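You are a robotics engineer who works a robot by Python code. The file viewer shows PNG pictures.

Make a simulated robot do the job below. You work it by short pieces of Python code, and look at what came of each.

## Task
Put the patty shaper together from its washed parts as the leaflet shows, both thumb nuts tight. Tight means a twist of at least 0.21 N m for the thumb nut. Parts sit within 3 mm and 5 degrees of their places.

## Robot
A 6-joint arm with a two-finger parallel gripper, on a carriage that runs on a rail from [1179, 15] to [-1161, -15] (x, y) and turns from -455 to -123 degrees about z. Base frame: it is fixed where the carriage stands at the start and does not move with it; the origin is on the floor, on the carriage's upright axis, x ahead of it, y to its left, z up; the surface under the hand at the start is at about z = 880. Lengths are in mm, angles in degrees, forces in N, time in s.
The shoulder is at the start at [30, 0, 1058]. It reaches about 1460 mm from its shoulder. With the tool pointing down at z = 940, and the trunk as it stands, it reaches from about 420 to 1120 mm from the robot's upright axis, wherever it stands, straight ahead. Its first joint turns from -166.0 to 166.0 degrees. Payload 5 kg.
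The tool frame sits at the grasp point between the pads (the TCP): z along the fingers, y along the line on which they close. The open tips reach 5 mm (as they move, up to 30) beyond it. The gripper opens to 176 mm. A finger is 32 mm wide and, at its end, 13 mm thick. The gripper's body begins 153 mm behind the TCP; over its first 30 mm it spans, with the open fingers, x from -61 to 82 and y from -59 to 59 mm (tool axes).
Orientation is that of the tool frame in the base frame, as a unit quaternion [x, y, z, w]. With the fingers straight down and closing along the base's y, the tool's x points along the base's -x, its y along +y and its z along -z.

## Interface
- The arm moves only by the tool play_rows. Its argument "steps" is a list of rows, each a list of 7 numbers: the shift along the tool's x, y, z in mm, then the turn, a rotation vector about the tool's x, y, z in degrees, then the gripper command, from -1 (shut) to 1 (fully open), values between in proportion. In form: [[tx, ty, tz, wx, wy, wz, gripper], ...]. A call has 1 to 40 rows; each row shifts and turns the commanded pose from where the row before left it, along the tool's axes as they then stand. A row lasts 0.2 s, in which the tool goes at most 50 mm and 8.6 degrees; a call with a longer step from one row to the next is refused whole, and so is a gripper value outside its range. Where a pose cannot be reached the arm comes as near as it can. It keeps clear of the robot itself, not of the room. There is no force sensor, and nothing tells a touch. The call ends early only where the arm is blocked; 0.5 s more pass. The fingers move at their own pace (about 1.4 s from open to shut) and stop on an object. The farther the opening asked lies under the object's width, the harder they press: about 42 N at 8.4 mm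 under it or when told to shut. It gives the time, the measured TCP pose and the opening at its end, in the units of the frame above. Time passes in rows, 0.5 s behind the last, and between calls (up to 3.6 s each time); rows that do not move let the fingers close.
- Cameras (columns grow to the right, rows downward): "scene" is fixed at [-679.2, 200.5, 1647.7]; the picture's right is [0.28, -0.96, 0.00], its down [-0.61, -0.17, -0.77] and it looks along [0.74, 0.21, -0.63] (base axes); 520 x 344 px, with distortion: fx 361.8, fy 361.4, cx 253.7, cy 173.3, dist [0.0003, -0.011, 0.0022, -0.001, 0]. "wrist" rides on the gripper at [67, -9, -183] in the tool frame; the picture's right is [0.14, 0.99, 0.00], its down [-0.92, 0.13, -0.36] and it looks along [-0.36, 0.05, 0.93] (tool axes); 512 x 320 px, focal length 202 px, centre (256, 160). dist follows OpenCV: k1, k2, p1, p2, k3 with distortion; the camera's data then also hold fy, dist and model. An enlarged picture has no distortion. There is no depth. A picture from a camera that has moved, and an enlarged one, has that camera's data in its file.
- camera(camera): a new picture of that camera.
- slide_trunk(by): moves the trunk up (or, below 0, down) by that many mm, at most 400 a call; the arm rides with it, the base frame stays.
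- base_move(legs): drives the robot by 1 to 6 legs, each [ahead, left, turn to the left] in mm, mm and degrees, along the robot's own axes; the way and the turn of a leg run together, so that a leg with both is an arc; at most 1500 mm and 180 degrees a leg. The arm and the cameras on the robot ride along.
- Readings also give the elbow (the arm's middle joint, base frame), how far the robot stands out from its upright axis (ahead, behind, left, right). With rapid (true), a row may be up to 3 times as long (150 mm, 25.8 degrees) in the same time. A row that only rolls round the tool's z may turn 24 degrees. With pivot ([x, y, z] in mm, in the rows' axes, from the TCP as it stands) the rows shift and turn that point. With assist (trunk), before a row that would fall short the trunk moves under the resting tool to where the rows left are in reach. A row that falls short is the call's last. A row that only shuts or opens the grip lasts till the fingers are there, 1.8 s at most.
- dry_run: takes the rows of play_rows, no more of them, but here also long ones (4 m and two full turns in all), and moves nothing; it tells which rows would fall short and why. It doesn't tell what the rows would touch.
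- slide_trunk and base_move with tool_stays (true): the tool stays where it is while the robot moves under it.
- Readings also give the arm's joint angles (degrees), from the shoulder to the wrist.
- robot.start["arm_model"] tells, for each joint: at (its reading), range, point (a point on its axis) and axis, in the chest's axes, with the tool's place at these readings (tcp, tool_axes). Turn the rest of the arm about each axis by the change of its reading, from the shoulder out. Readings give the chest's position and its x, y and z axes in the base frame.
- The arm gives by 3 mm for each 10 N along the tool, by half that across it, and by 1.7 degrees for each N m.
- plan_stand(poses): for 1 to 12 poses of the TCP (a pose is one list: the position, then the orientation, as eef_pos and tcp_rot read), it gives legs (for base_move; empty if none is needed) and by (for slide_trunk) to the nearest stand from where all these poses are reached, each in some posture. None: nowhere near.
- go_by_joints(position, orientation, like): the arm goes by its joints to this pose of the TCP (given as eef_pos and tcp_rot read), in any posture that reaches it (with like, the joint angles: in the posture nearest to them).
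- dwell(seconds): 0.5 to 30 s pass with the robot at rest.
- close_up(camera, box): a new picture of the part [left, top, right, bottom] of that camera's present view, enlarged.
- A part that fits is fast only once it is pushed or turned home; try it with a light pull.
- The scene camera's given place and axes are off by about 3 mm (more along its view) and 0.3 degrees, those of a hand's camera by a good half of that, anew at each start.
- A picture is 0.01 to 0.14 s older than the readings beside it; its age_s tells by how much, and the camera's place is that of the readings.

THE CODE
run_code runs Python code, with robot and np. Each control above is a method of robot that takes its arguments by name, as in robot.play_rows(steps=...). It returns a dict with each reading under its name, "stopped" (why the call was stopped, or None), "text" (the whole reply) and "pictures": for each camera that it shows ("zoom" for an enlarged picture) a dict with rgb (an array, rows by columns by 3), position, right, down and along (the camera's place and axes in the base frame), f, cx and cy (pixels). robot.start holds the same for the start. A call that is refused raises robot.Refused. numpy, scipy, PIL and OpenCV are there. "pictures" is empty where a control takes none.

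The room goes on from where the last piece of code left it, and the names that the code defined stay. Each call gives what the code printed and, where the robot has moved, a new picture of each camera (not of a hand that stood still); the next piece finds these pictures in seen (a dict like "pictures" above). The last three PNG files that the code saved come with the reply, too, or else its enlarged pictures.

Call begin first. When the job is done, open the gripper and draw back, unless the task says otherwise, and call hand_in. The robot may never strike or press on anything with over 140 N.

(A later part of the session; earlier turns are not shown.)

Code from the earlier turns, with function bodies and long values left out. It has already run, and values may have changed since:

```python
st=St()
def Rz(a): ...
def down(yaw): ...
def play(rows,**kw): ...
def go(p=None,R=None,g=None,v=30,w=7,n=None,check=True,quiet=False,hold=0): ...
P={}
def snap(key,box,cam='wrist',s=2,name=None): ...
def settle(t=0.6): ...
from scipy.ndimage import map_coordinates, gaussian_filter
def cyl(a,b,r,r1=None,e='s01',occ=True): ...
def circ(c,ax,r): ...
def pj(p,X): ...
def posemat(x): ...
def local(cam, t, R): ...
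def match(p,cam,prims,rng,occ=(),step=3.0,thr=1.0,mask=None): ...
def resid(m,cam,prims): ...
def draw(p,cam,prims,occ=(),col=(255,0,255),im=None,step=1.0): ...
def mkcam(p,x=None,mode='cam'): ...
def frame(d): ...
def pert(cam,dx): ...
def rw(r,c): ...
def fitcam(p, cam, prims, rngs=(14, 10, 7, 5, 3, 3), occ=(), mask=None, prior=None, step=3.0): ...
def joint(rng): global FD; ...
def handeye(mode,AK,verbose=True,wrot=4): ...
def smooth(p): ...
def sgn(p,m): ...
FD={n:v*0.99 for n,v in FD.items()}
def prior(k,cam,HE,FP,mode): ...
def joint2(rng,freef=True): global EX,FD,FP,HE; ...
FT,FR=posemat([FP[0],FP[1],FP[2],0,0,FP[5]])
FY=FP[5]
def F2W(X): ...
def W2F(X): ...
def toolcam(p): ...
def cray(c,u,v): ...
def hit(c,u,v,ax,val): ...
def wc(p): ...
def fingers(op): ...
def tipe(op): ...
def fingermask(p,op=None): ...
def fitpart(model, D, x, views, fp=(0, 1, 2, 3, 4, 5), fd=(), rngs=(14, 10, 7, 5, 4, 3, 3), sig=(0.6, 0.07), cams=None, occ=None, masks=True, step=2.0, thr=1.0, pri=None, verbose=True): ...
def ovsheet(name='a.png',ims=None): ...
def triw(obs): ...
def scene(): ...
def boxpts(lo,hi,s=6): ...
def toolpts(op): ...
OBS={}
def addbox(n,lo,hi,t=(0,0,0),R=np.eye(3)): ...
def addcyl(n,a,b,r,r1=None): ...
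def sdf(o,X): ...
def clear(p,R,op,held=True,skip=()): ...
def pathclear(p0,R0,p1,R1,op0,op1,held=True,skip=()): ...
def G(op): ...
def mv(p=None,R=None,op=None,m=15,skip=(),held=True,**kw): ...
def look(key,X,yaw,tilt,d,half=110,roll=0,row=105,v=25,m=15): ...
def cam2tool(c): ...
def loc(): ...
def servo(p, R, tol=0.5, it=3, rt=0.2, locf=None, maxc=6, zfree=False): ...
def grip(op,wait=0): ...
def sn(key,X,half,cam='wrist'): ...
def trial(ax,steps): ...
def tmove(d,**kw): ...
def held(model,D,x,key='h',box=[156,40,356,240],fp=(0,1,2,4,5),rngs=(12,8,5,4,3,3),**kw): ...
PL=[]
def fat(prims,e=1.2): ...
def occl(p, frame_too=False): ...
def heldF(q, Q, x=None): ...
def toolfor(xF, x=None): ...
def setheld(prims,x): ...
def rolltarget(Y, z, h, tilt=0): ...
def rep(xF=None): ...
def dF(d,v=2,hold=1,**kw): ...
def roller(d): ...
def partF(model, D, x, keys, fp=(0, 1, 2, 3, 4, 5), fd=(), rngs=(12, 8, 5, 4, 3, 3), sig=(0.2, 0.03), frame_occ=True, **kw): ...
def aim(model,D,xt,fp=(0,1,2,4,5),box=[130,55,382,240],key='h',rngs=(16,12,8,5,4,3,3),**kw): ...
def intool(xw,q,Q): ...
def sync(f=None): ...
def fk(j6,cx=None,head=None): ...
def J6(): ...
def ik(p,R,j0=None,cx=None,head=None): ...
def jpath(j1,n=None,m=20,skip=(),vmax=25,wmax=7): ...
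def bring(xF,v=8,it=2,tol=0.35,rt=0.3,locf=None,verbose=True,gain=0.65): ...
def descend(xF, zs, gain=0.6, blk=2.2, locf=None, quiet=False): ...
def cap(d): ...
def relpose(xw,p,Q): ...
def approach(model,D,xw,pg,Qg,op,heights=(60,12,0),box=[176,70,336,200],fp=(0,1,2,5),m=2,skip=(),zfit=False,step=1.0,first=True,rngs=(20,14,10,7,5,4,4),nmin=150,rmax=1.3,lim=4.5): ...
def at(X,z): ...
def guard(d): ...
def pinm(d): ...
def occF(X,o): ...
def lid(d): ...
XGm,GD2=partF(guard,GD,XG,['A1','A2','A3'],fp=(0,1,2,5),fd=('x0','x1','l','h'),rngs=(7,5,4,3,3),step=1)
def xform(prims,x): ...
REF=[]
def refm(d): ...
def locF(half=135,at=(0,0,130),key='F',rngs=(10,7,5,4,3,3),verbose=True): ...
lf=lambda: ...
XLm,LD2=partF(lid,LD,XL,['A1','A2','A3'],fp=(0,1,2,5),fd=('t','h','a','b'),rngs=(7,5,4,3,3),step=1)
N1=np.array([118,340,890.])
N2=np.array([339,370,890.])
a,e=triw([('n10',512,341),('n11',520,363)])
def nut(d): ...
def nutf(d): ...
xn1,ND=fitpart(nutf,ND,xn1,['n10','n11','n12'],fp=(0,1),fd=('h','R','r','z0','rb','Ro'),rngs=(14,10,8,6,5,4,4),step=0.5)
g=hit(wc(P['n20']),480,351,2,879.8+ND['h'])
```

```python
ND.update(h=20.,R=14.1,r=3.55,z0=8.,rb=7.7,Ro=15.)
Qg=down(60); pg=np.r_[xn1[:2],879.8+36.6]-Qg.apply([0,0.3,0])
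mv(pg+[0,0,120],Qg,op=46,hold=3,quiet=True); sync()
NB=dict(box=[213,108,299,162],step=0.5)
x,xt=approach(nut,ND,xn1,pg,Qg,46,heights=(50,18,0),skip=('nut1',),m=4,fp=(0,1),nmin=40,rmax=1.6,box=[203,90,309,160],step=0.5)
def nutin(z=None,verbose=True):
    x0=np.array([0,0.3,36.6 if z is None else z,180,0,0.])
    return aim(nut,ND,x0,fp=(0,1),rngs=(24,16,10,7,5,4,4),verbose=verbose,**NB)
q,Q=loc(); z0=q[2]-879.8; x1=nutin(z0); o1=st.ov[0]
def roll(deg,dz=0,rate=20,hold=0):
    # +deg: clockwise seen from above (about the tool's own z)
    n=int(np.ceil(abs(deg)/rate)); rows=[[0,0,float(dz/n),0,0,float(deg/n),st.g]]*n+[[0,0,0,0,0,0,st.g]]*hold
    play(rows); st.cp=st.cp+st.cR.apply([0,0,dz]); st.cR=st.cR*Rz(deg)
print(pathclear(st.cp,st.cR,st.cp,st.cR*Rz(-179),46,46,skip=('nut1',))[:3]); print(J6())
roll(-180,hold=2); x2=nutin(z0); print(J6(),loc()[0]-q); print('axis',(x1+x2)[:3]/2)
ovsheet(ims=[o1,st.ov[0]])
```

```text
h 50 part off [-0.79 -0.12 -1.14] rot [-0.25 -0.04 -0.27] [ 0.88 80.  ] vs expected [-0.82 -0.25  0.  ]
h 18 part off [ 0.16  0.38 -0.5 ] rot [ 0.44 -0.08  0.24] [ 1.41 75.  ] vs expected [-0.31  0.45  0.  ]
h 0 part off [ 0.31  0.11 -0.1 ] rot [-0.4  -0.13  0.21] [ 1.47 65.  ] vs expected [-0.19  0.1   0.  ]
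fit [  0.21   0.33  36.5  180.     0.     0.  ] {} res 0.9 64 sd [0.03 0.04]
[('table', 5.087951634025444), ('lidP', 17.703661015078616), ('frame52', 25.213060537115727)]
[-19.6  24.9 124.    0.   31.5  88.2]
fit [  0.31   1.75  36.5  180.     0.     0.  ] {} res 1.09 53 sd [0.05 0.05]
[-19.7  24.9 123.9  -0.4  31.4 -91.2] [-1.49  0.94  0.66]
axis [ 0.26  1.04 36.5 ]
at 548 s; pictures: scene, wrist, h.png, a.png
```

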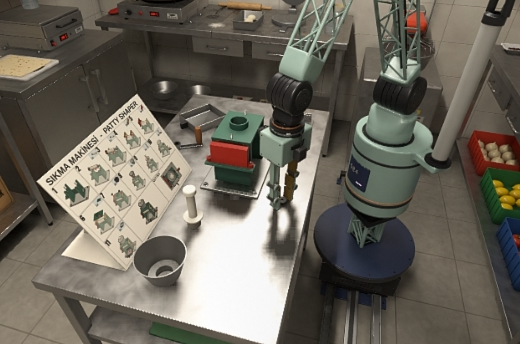

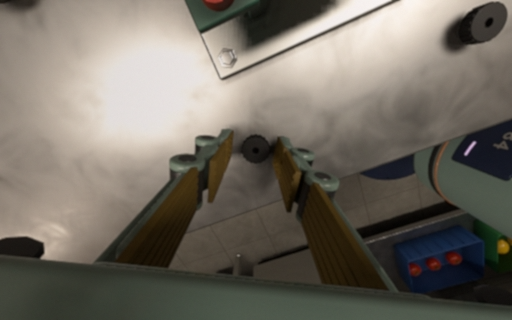

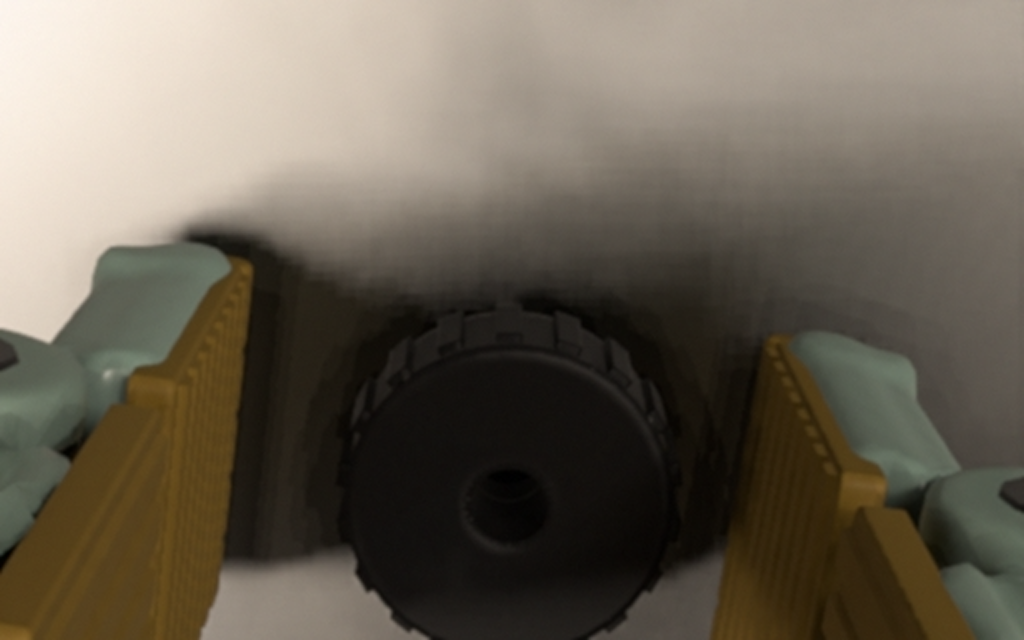

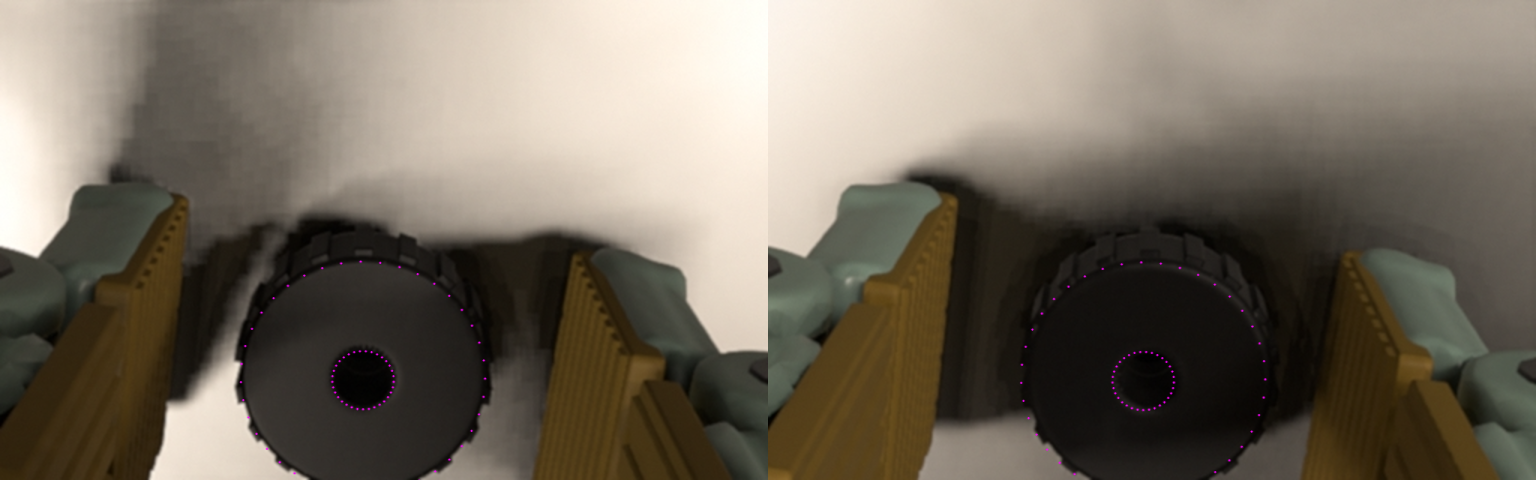

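```python
NB=dict(box=[213,120,299,174],step=0.4)
def lift(p,g=0.5):
    p['rgb']=(255*(p['rgb']/255.)**g).astype(np.uint8); p.pop('sm',None)
def nutin(z=36.6,x0=(0.2,0.3),fz=False,rngs=(24,16,10,7,5,4,4),key='h'):
    p=snap(key,NB['box']); p['open']=st.open; lift(p)
    x,_=fitpart(nut,ND,[x0[0],x0[1],z,180,0,0.],[key],fp=(0,1,2) if fz else (0,1),sig=None,cams=[toolcam(p)],rngs=rngs,step=0.4,thr=0.7)
    return x
x=nutin(z0,(0.3,1.7)); tmove([(x[0]-0.25)*0.7,(x[1]-0.33)*0.7,0],n=1,hold=2,quiet=True)
x=nutin(z0); 
if abs(x[0]-0.25)>0.35 or abs(x[1]-0.33)>0.7: tmove([(x[0]-0.25)*0.6,(x[1]-0.33)*0.6,0],n=1,hold=2,quiet=True); x=nutin(z0)
ovsheet()
```

```text
fit [  0.52   2.26  36.5  180.     0.     0.  ] {} res 1.19 69 sd [0.04 0.03]
fit [  0.64   0.32  36.5  180.     0.     0.  ] {} res 1.03 73 sd [0.04 0.03]
fit [  1.33  -0.39  36.5  180.     0.     0.  ] {} res 1.55 76 sd [0.04 0.03]
at 549 s; pictures: scene, wrist, h.png, a.png
```

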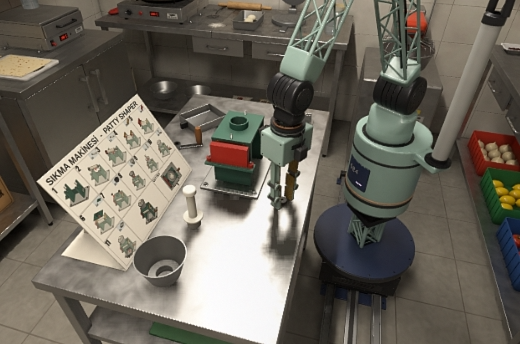

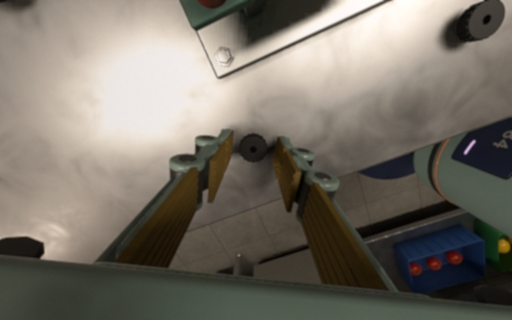

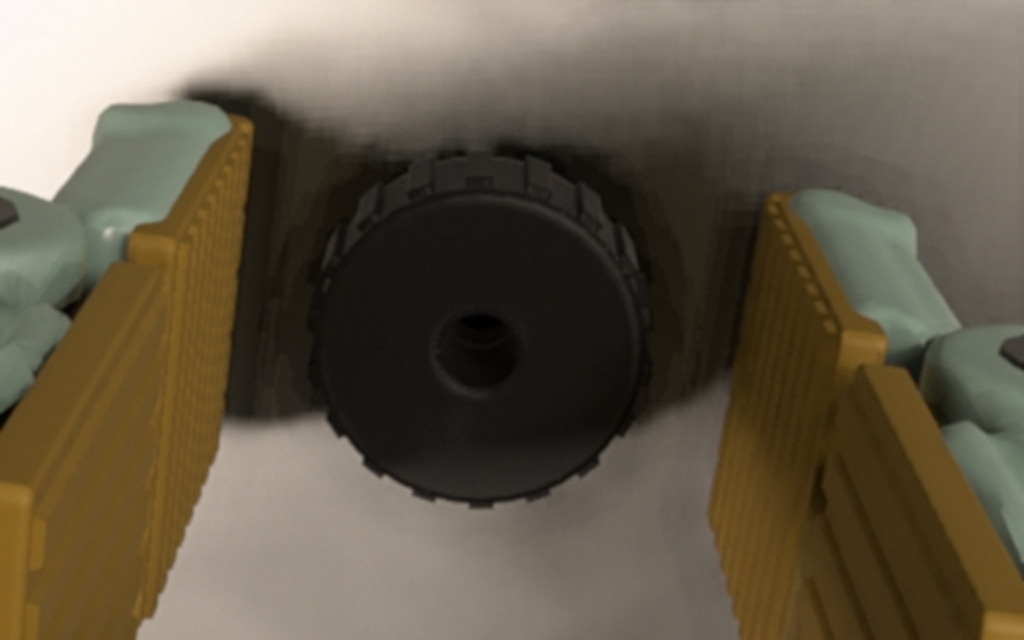

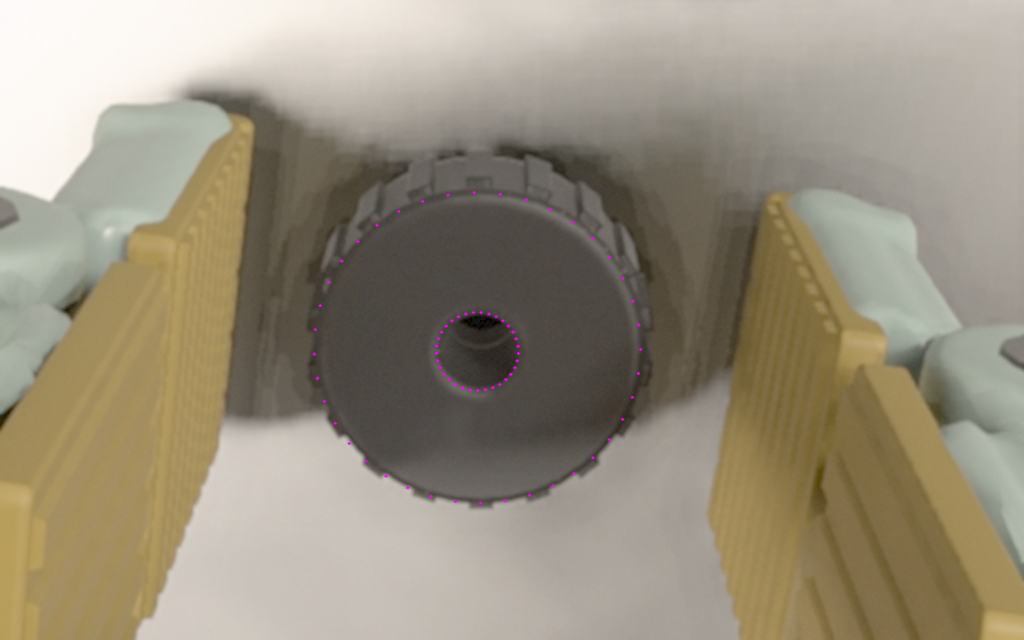

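```python
def centre_nut(z0,x,n=8,tx=0.35,ty=0.7):
    for i in range(n):
        if abs(x[0]-0.25)<tx and abs(x[1]-0.33)<ty: return x
        tmove([(x[0]-0.25)*0.5,(x[1]-0.33)*0.5,0],n=1,hold=1,quiet=True); x=nutin(z0,x[:2])
    return x
x=centre_nut(z0,x); q,Q=loc(); print(q[2]-879.8)
grip(20,2); xg=nutin(z0)
go(st.cp+[0,0,15],v=5,quiet=True); go(st.cp+[0,0,120],v=20,hold=2,quiet=True)
xh=nutin(z0); ovsheet(); xh2=nutin(z0,fz=True,rngs=(6,5,4,4))
sn('s',st.p+[0,0,-20],44,'scene')
```

```text
fit [  0.58   0.29  36.5  180.     0.     0.  ] {} res 0.71 78 sd [0.03 0.03]
36.26180447421143
opening 28.8
fit [  0.41   0.36  36.5  180.     0.     0.  ] {} res 1.4 63 sd [0.04 0.04]
fit [  0.55   0.31  36.5  180.     0.     0.  ] {} res 1.03 68 sd [0.03 0.03]
fit [  0.43   0.36  36.59 180.     0.     0.  ] {} res 1.25 65 sd [0.17 0.04 0.53]
at 554 s; pictures: scene, wrist, a.png, h.png, s.png
```

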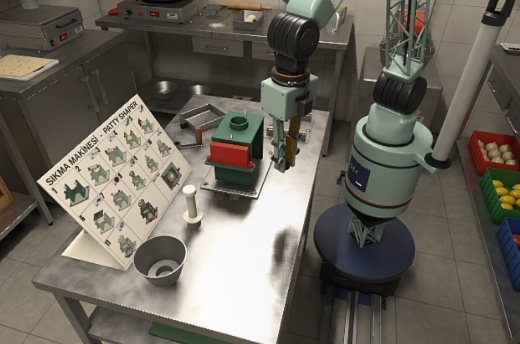

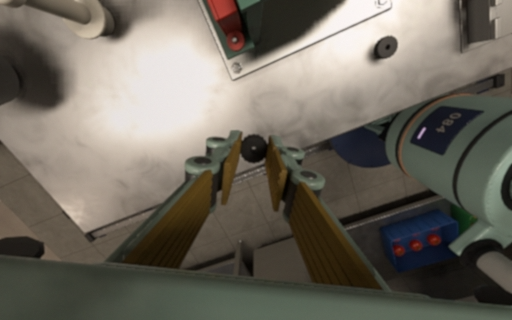

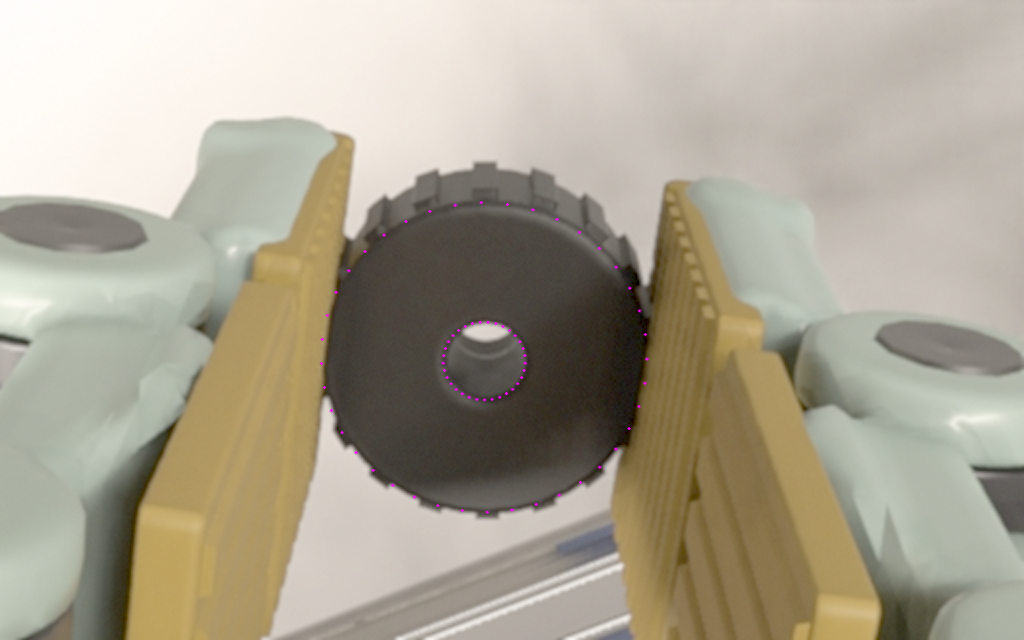

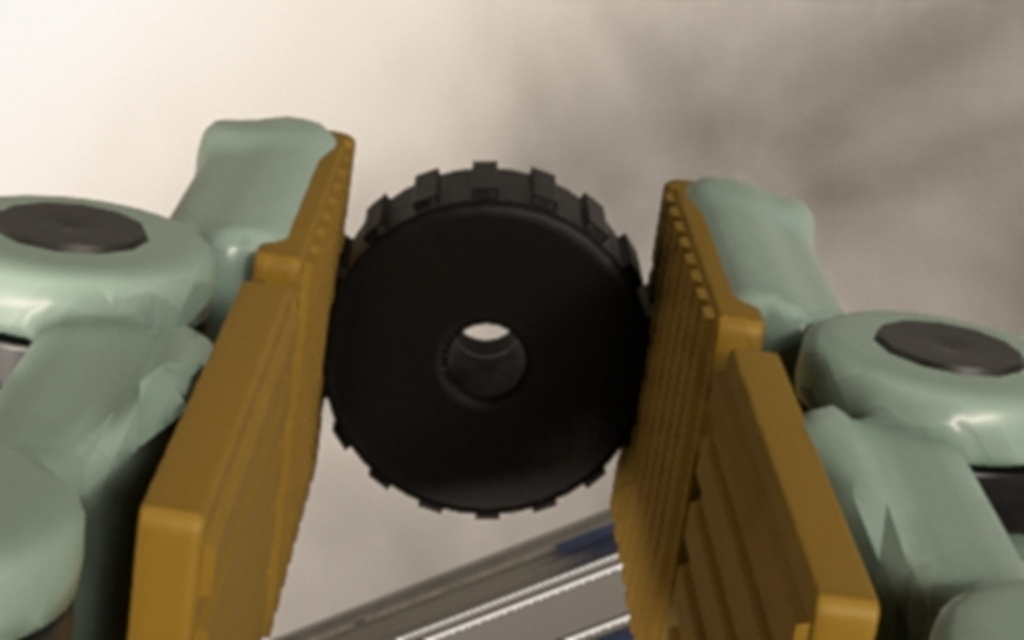

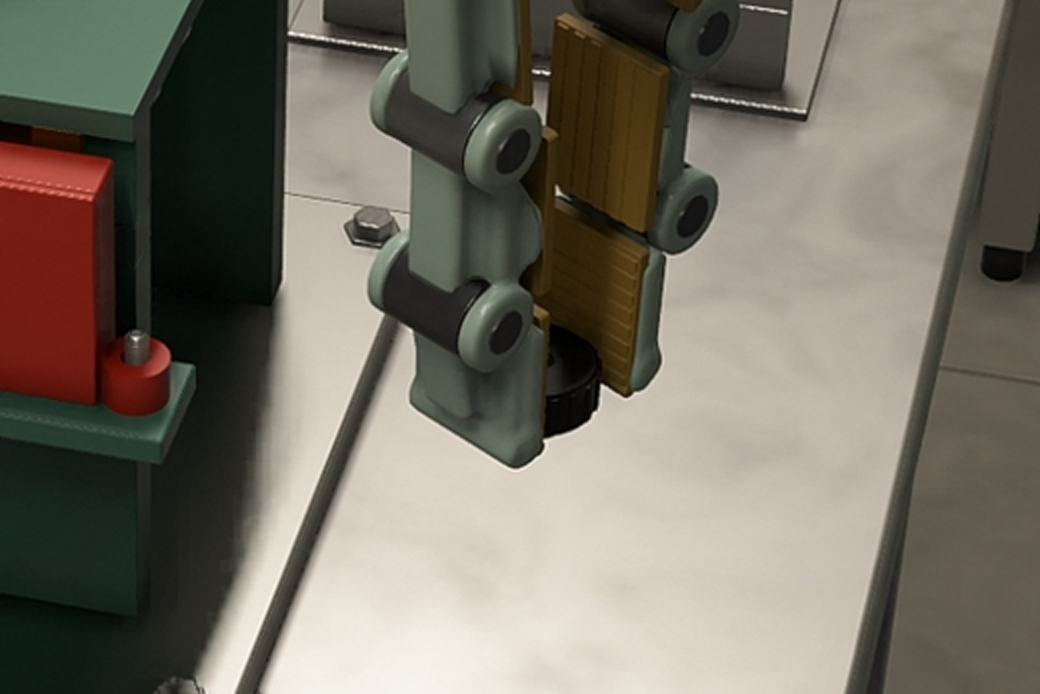

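```python
hn=np.array([0.5,0.33,36.4,180,0,0]); setheld(nutf(ND),hn); del OBS['nut1']; sync()
def nutX(X,z,yaw): return [X,0,z,0,0,yaw-180]   # tool yaw in the frame = yaw
p,Q=toolfor(nutX(-71.9,225,292)); print(p,np.degrees((Q*down(292+FY).inv()).as_rotvec()))
mv([st.cp[0],st.cp[1],p[2]],quiet=True); mv(p,Q,hold=2,quiet=True); settle()
lf=lambda:locF(at=(-50,0,165),half=125,verbose=False)
sync(lf); print(heldF(st.q,st.Q)[0],st.res,J6())
bring(nutX(-71.9,191,292),it=3,locf=lf); ovsheet()
sn('s',F2W([-72,0,185]),44,'scene')
```

```text
[ 160.13  511.64 1145.1 ] [-0.  0. -0.]
[-72.19  -0.69 223.69] (0.553629245059184, 590) [  -5.    16.8  102.4   -0.1   60.7 -158.8]
part at [-71.65   0.11 192.18] rot err [ 0.12  0.03 -0.08] [  0.57 573.  ]
at 560 s; pictures: scene, wrist, a.png, s.png
```

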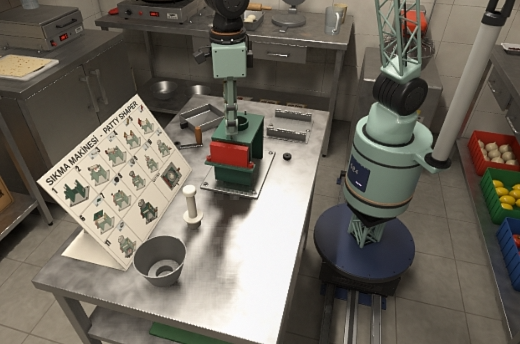

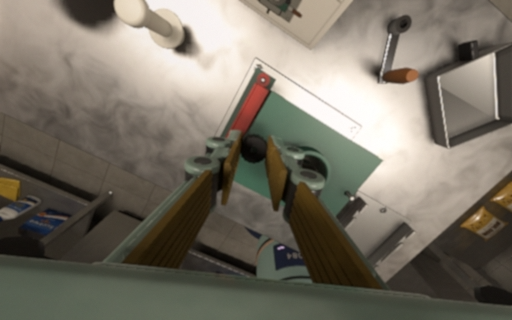

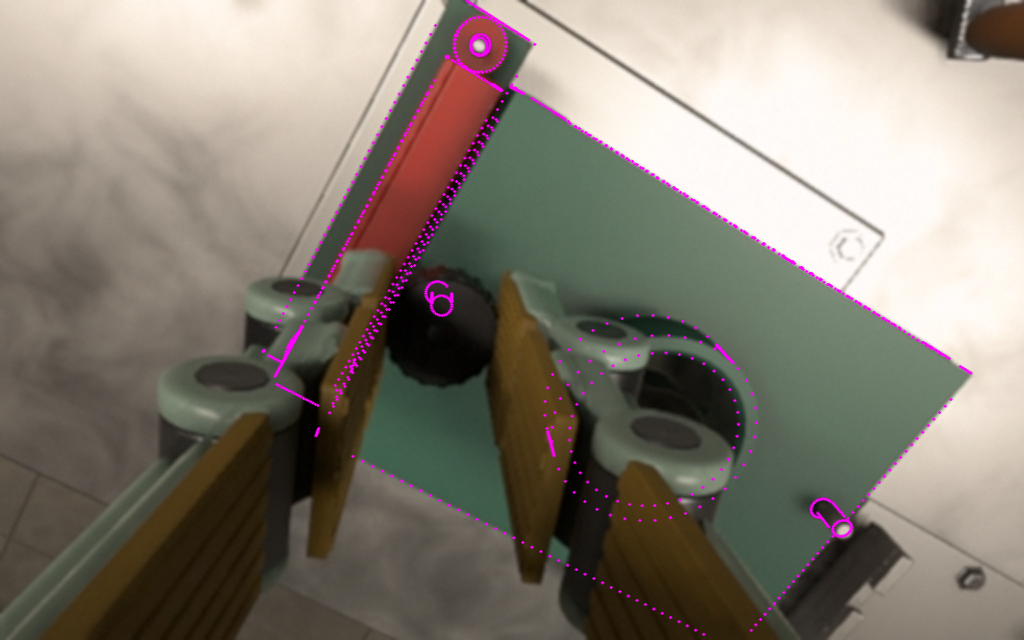

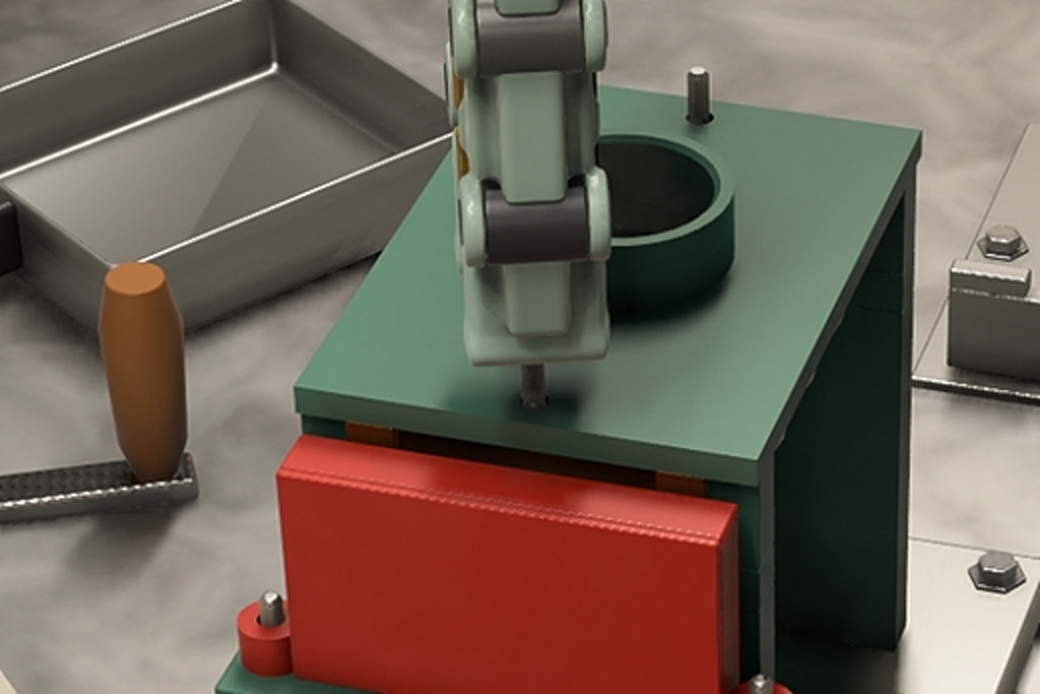

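```python
ok=descend(nutX(-71.9,174,292),[189,187,185,183,181,179,177,175],locf=lf,blk=2.0)
x=nutin(36.4); ovsheet()
```

```text
want 189 part at [-72.8   -0.16 189.82] rot err [ 0.07 -0.02 -0.08] [  0.58 556.  ]
want 187 part at [-71.15  -0.25 186.64] rot err [ 0.02 -0.06 -0.09] [  0.58 572.  ]
want 185 part at [-72.42   0.64 185.79] rot err [ 0.14 -0.02 -0.13] [  0.58 587.  ]
want 183 part at [-72.53   0.41 182.93] rot err [ 0.13 -0.01 -0.05] [  0.6 523. ]
want 181 part at [-72.11   0.04 181.8 ] rot err [ 0.15  0.04 -0.1 ] [  0.62 542.  ]
want 179 part at [-71.94   0.25 179.35] rot err [ 0.06  0.01 -0.06] [  0.54 551.  ]
want 177 part at [-71.86   0.56 177.91] rot err [ 0.24 -0.06 -0.1 ] [  0.58 538.  ]
want 175 part at [-71.9    0.47 177.95] rot err [ 0.39 -0.1  -0.08] [  0.66 484.  ]
BLOCKED
fit [  0.54   0.36  36.4  180.     0.     0.  ] {} res 1.02 65 sd [0.03 0.04]
at 566 s; pictures: scene, wrist, h.png, a.png
```

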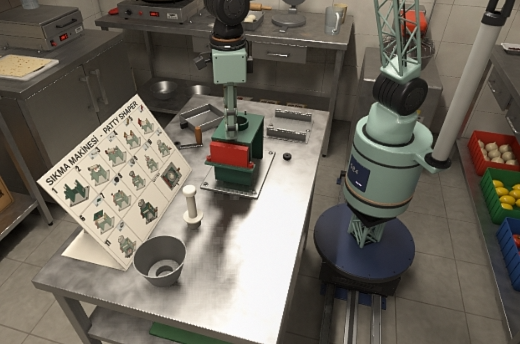

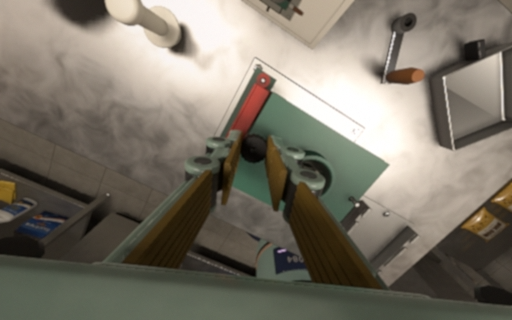

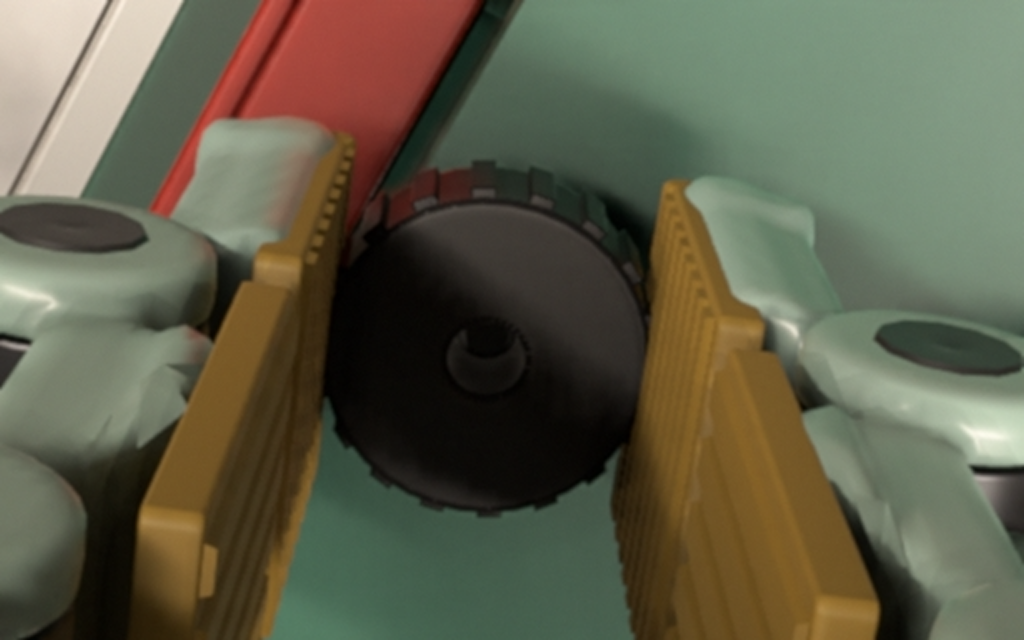

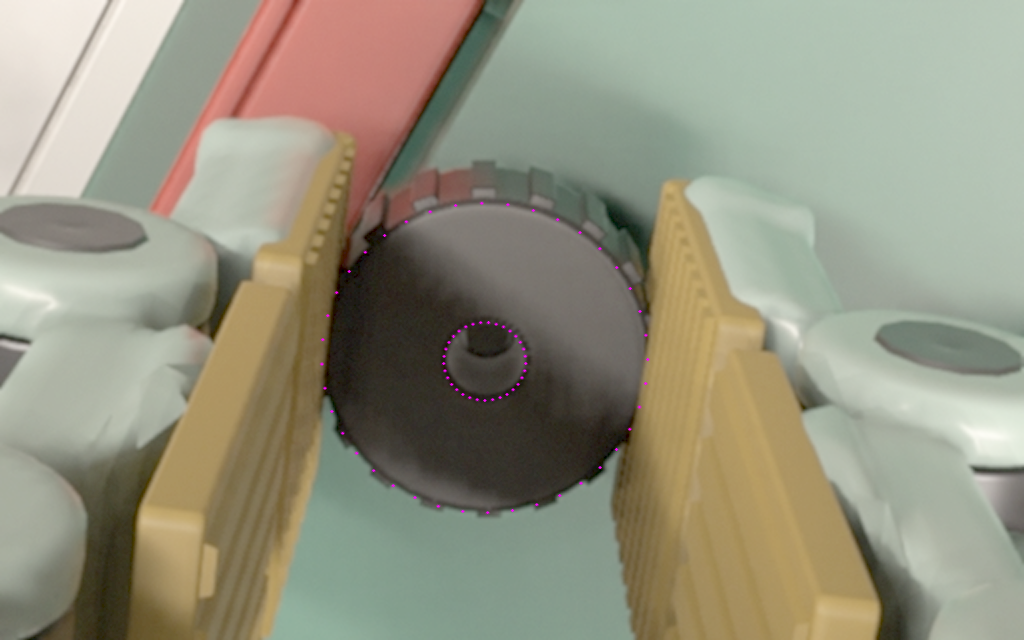

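```python
def knurl(key='h',x=None):
    p=P[key]; x=st.hp[1] if x is None else x; c=toolcam(p); th=np.radians(np.arange(-40,40,0.5)); g=p['rgb'].astype(float).mean(2); prof=0
    for r in (14.45,14.6,14.75):
        X=np.c_[x[0]-r*np.cos(th),x[1]+r*np.sin(th),np.full(len(th),x[2]-19.0)]
        uv=pj(c,X); prof=prof+map_coordinates(g,[uv[:,1],uv[:,0]],order=1)
    prof=prof-np.polyval(np.polyfit(th,prof,2),th); z=(-prof*np.exp(1j*18*th)).mean()
    return round(float(np.degrees(np.angle(z))/18),2),round(float(abs(z)),1)
def nstate(X):
    q,Q=lf(); t,R=heldF(q,Q); er=np.degrees((st.cR*Q.inv()).as_rotvec()); x=nutin(st.hp[1][2],st.hp[1][:2],rngs=(8,6,5,4)) if False else None
    p=snap('h',NB['box']); lift(p); p['open']=st.open
    x,_=fitpart(nut,ND,st.hp[1],['h'],fp=(0,1),sig=None,cams=[toolcam(p)],rngs=(10,7,5,4),step=0.4,thr=0.7,verbose=False)
    print('nut',t,'cmd-act',FR.T@(st.cp-q),'rot lag',er,'in hand',x[:2],'knurl',knurl('h',x),'J6',J6()[5],'open',st.open)
    return t,er,x
dF([0,-0.3,0.8]); nstate(-71.9)
for i in range(4):
    roll(80,dz=0.25,rate=12,hold=1); t,er,x=nstate(-71.9)
```

```text
nut [-71.85   0.61 177.9 ] cmd-act [ 0.73 -1.69 -3.28] rot lag [-0.22 -0.    0.13] in hand [0.51 0.37] knurl (8.97, 40.2) J6 -158.5 open 28.2
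nut [-71.46   0.35 177.8 ] cmd-act [ 0.91 -2.02 -3.43] rot lag [-0.24  0.13 -0.24] in hand [0.6  0.49] knurl (9.09, 21.7) J6 -78.8 open 28.2
nut [-71.65  -0.22 177.68] cmd-act [ 0.49 -2.2  -3.57] rot lag [ 0.02 -0.02 -0.24] in hand [0.54 0.33] knurl (-9.94, 33.5) J6 1.0 open 28.2
nut [-72.21  -0.26 177.28] cmd-act [ 0.34 -1.61 -3.41] rot lag [-0.22 -0.12 -0.  ] in hand [0.28 0.39] knurl (-7.72, 21.3) J6 81.1 open 28.2
nut [-72.5   0.5 177.1] cmd-act [ 0.96 -1.65 -3.48] rot lag [-0.21 -0.03 -0.07] in hand [0.26 0.25] knurl (-7.53, 15.1) J6 161.1 open 28.2
at 573 s; pictures: scene, wrist, h.png
```

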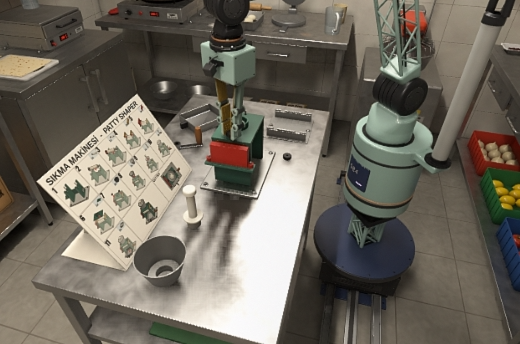

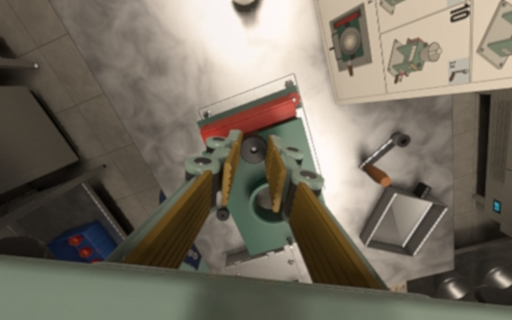

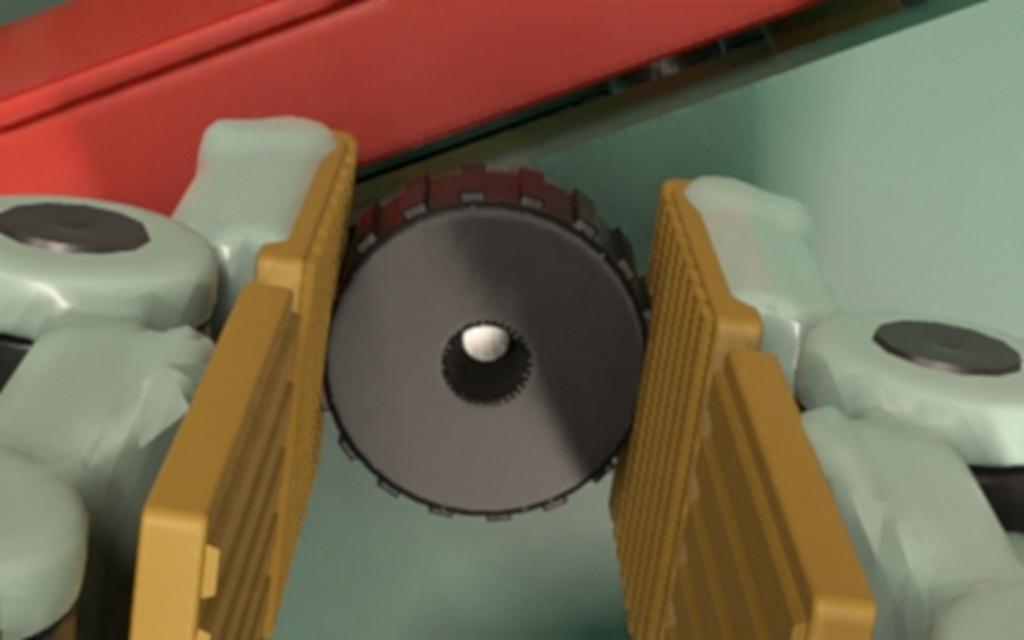

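```python
dF([-0.5,1.2,5.5]); t,er,x=nstate(-71.9); dF([0,0,-2])
def regrip(X,zn,back=320,sq=20):
    # open, wind the wrist back, centre on the stud, close
    hp=st.hp; grip(39,0); roll(-back,rate=22,hold=1)
    for i in range(4):
        q,Q=lf(); e=W2F(q+Q.apply([0.25,0.33,36.4]))-[X,0,zn]; 
        if np.abs(e[:2]).max()<0.6 and abs(e[2])<1.0: break
        dF(-e*0.6)
    st.cp=q.copy(); st.cR=Q
    grip(sq,1); st.hp=(hp[0],np.array([0.25,0.33,W2F(q)[2]-zn,180,0,0.]))
    print('regripped, off',e)
if t[2]<177.8:
    regrip(-71.9,177.1); t,er,x=nstate(-71.9)
    dF([0,0,-1])
    for i in range(4):
        roll(80,dz=0.22,rate=12,hold=1); t,er,x=nstate(-71.9)
```

```text
nut [-72.48   0.53 177.14] cmd-act [ 0.51 -0.51  1.98] rot lag [-0.18  0.07 -0.03] in hand [0.27 0.24] knurl (-7.41, 15.9) J6 161.1 open 28.2
opening 39.1
opening 28.8
regripped, off [0.78 0.76 0.04]
nut [-71.67  -0.06 177.4 ] cmd-act [ 0.53  0.76 -0.3 ] rot lag [ 0.1  -0.02  0.01] in hand [0.84 0.33] knurl (-7.41, 33.0) J6 -159.2 open 28.8
nut [-71.88   0.   177.4 ] cmd-act [ 1.04  0.32 -1.52] rot lag [-0.1   0.16  0.14] in hand [0.7 0.3] knurl (-7.34, 18.6) J6 -78.6 open 28.8
nut [-72.09   0.23 177.17] cmd-act [ 0.57 -0.14 -1.52] rot lag [-0.14 -0.16  0.08] in hand [0.79 0.43] knurl (-8.53, 31.9) J6 1.2 open 28.8
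nut [-71.75   0.32 177.  ] cmd-act [ 0.14  0.18 -1.56] rot lag [-0.14  0.21  0.14] in hand [0.82 0.42] knurl (-8.35, 22.7) J6 81.4 open 28.4
nut [-71.64   0.04 176.68] cmd-act [ 0.38  0.85 -1.45] rot lag [-0.11  0.21  0.29] in hand [0.82 0.37] knurl (-8.85, 22.4) J6 161.5 open 28.4
at 591 s; pictures: scene, wrist, h.png
```

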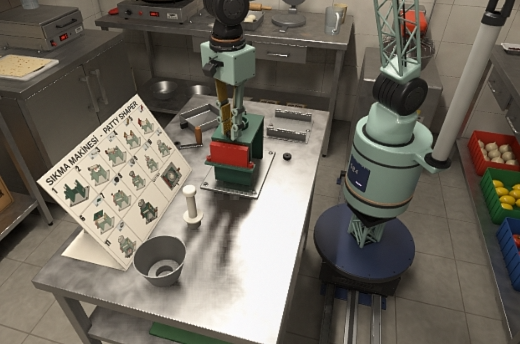

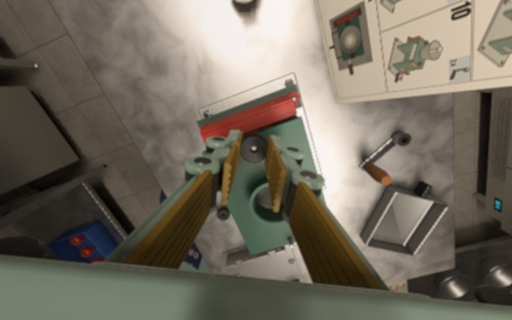

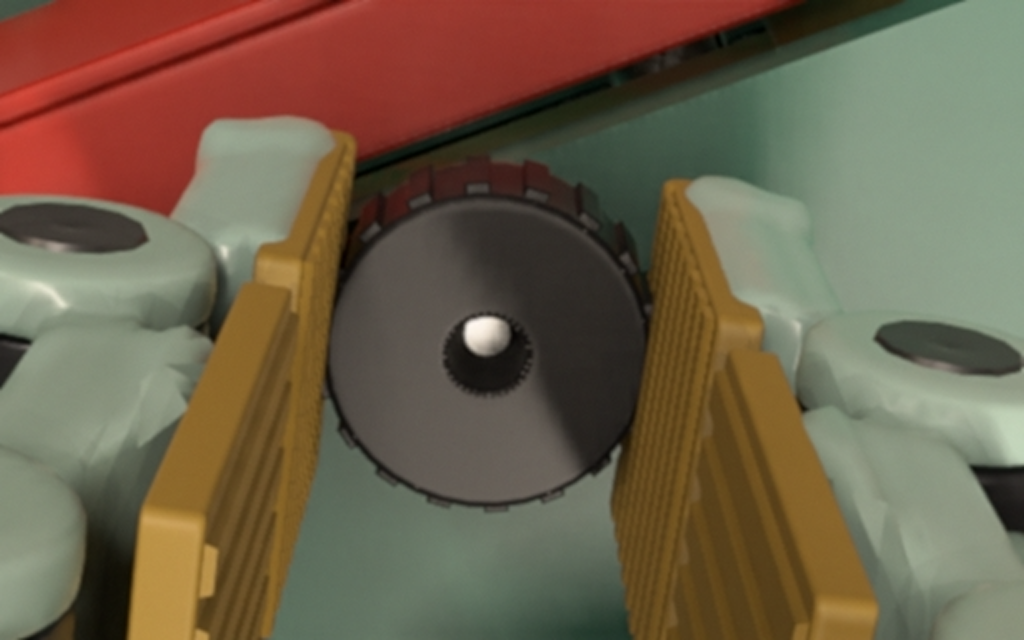

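```python
def wrap(a): return (a+10)%20-10
def stroke(X,n=10,step=32,pitch=0.9):
    t,er,x=nstate(X); k0=knurl('h',x)[0]; dF([0,0,-0.7])
    for i in range(n):
        roll(step,dz=pitch*step/360,rate=11,hold=1); t,er,x=nstate(X); k=knurl('h',x)[0]
        if abs(wrap(k-k0))>3.5 or er[2]<-0.7: print('RESISTS: slip',wrap(k-k0),'lag',er[2]); return True,t
        k0=k
    return False,t
zn=176.35
dF([0,0,1.2]); regrip(-71.9,zn,sq=24); done,t=stroke(-71.9)
if not done:
    zn-=0.8; dF([0,0,0.7]); regrip(-71.9,zn,sq=24); done,t=stroke(-71.9)
```

```text
opening 39.0
opening 28.9
regripped, off [ 0.15 -0.13  0.48]
nut [-71.63  -0.07 175.72] cmd-act [-0.11 -0.06  0.63] rot lag [ 0.01  0.01 -0.02] in hand [0.39 0.39] knurl (-8.88, 36.9) J6 -158.9 open 28.9
nut [-71.68   0.1  175.52] cmd-act [ 0.08 -0.48  0.06] rot lag [ 0.13  0.   -0.06] in hand [0.4  0.45] knurl (-9.41, 45.4) J6 -127.0 open 28.9
nut [-71.85   0.04 175.76] cmd-act [ 0.22 -0.66 -0.27] rot lag [ 0.15 -0.12 -0.  ] in hand [0.45 0.45] knurl (-8.79, 24.8) J6 -95.0 open 28.9
nut [-71.83   0.08 175.64] cmd-act [ 0.11 -0.81 -0.23] rot lag [-0.01 -0.13  0.01] in hand [0.48 0.45] knurl (-9.15, 25.4) J6 -62.9 open 28.9
nut [-71.87   0.12 175.61] cmd-act [-0.09 -0.95 -0.28] rot lag [-0.06 -0.23  0.05] in hand [0.44 0.46] knurl (-9.17, 36.2) J6 -30.8 open 28.9
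nut [-71.88  -0.07 175.65] cmd-act [-0.28 -0.74 -0.4 ] rot lag [-0.11 -0.19  0.08] in hand [0.43 0.36] knurl (-8.86, 30.7) J6 1.3 open 28.9
nut [-72.03   0.08 175.52] cmd-act [-0.25 -0.68 -0.35] rot lag [-0.28 -0.05 -0.17] in hand [0.41 0.33] knurl (-9.49, 34.3) J6 33.2 open 28.9
nut [-71.85  -0.02 175.47] cmd-act [-0.56 -0.53 -0.38] rot lag [-0.07 -0.08 -0.15] in hand [0.42 0.42] knurl (-8.45, 25.3) J6 65.1 open 28.9
nut [-71.93  -0.01 175.3 ] cmd-act [-0.45 -0.43 -0.29] rot lag [ 0.12 -0.04  0.03] in hand [0.43 0.48] knurl (-8.57, 23.2) J6 97.0 open 28.9
nut [-71.94  -0.01 175.15] cmd-act [-0.41 -0.26 -0.22] rot lag [ 0.14 -0.18  0.1 ] in hand [0.42 0.38] knurl (-8.61, 19.5) J6 129.0 open 28.9
nut [-72.03   0.19 175.23] cmd-act [-0.16 -0.22 -0.38] rot lag [-0.06 -0.24  0.18] in hand [0.47 0.34] knurl (-8.55, 16.5) J6 161.1 open 28.9
opening 39.1
opening 28.5
regripped, off [ 0.18  0.19 -0.04]
nut [-71.71   0.14 175.75] cmd-act [-0.07  0.04 -0.2 ] rot lag [ 0.02 -0.08  0.05] in hand [0.51 0.32] knurl (-8.37, 33.5) J6 -158.8 open 28.5
nut [-71.64   0.31 175.48] cmd-act [ 0.05 -0.35 -0.71] rot lag [ 0.1  -0.03  0.24] in hand [0.52 0.42] knurl (-9.14, 39.9) J6 -126.7 open 28.5
nut [-71.87   0.08 175.73] cmd-act [ 0.26 -0.23 -1.04] rot lag [-0.07 -0.14  0.19] in hand [0.81 0.39] knurl (-7.0, 25.3) J6 -94.5 open 28.5
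nut [-71.83   0.12 175.68] cmd-act [ 0.19 -0.56 -1.07] rot lag [ 0.05 -0.06  0.23] in hand [0.73 0.46] knurl (-7.62, 25.9) J6 -62.5 open 28.5
nut [-71.88   0.02 175.69] cmd-act [ 0.02 -0.68 -1.16] rot lag [ 0.18 -0.1   0.32] in hand [0.62 0.44] knurl (-7.59, 27.1) J6 -30.4 open 28.5
nut [-71.95   0.04 175.61] cmd-act [-0.25 -0.7  -1.16] rot lag [ 0.15 -0.29  0.24] in hand [0.72 0.41] knurl (-7.45, 30.3) J6 1.4 open 28.5
nut [-72.02   0.03 175.46] cmd-act [-0.37 -0.48 -1.09] rot lag [-0.01 -0.27  0.15] in hand [0.61 0.44] knurl (-9.25, 25.9) J6 33.2 open 28.5
nut [-71.83   0.06 175.54] cmd-act [-0.7  -0.29 -1.25] rot lag [-0.06 -0.31  0.05] in hand [0.66 0.35] knurl (-6.51, 22.0) J6 65.3 open 28.5
nut [-71.86   0.02 175.39] cmd-act [-0.52  0.05 -1.18] rot lag [-0.17 -0.09  0.23] in hand [0.63 0.38] knurl (-6.57, 23.1) J6 97.6 open 28.5
nut [-71.82   0.11 175.19] cmd-act [-0.43  0.01 -1.06] rot lag [ 0.04 -0.07  0.18] in hand [0.6  0.39] knurl (-6.54, 22.4) J6 129.4 open 28.5
nut [-71.86   0.12 175.13] cmd-act [-0.04  0.1  -1.08] rot lag [0.05 0.16 0.14] in hand [0.66 0.42] knurl (-6.47, 22.7) J6 161.5 open 28.5
at 629 s; pictures: scene, wrist, h.png
```

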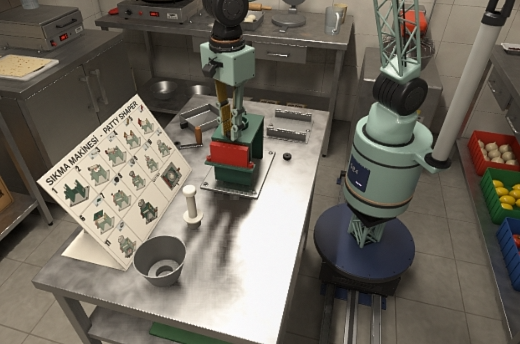

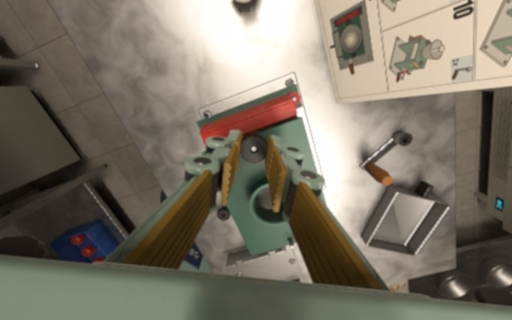

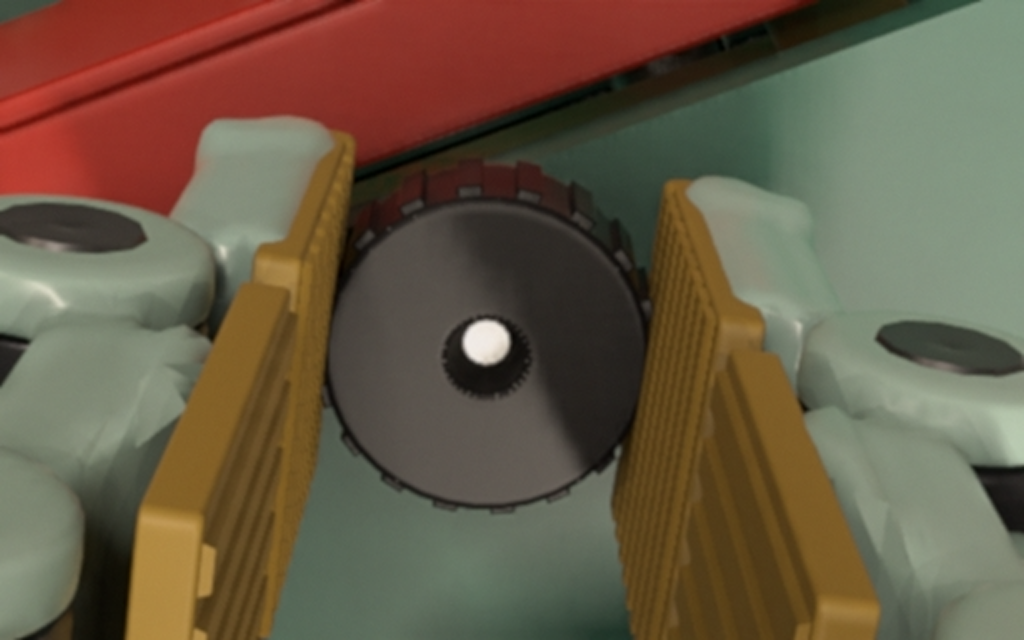

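```python
for s in range(2):
    zn-=0.7; dF([0,0,0.7]); regrip(-71.9,zn,sq=24); done,t=stroke(-71.9)
    if done: break
```

```text
opening 38.8
opening 28.8
regripped, off [ 0.55  0.38 -0.24]
nut [-71.73   0.36 174.75] cmd-act [0.3  0.01 0.1 ] rot lag [ 0.   -0.13  0.  ] in hand [0.39 0.38] knurl (-6.77, 31.0) J6 -158.8 open 28.8
nut [-71.65   0.29 174.38] cmd-act [ 0.55 -0.11 -0.31] rot lag [0.05 0.15 0.13] in hand [0.37 0.45] knurl (-7.84, 29.1) J6 -126.5 open 28.8
nut [-71.63   0.2  174.65] cmd-act [ 0.49 -0.29 -0.66] rot lag [0.11 0.02 0.3 ] in hand [0.48 0.45] knurl (-6.68, 26.9) J6 -94.3 open 28.8
nut [-71.58   0.2  174.58] cmd-act [ 0.16 -0.59 -0.67] rot lag [ 0.25 -0.3   0.38] in hand [0.36 0.44] knurl (-6.86, 25.5) J6 -62.7 open 28.8
nut [-71.62  -0.04 174.52] cmd-act [ 0.11 -0.39 -0.69] rot lag [ 0.1  -0.17  0.15] in hand [0.31 0.41] knurl (-6.91, 33.3) J6 -30.7 open 28.8
nut [-71.68  -0.19 174.52] cmd-act [-0.05 -0.29 -0.77] rot lag [ 0.15 -0.14  0.02] in hand [0.35 0.36] knurl (-6.77, 33.3) J6 1.2 open 28.8
nut [-72.07   0.24 174.54] cmd-act [ 0.15 -0.54 -0.88] rot lag [ 0.03 -0.12  0.08] in hand [0.67 0.35] knurl (-6.9, 13.0) J6 33.2 open 28.8
nut [-71.64   0.61 174.5 ] cmd-act [-0.4  -0.7  -0.91] rot lag [ 0.01 -0.13 -0.04] in hand [0.6  0.28] knurl (5.46, 0.1) J6 65.2 open 28.6
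RESISTS: slip -7.640000000000001 lag -0.042511417572435005
at 644 s; pictures: scene, wrist, h.png
```

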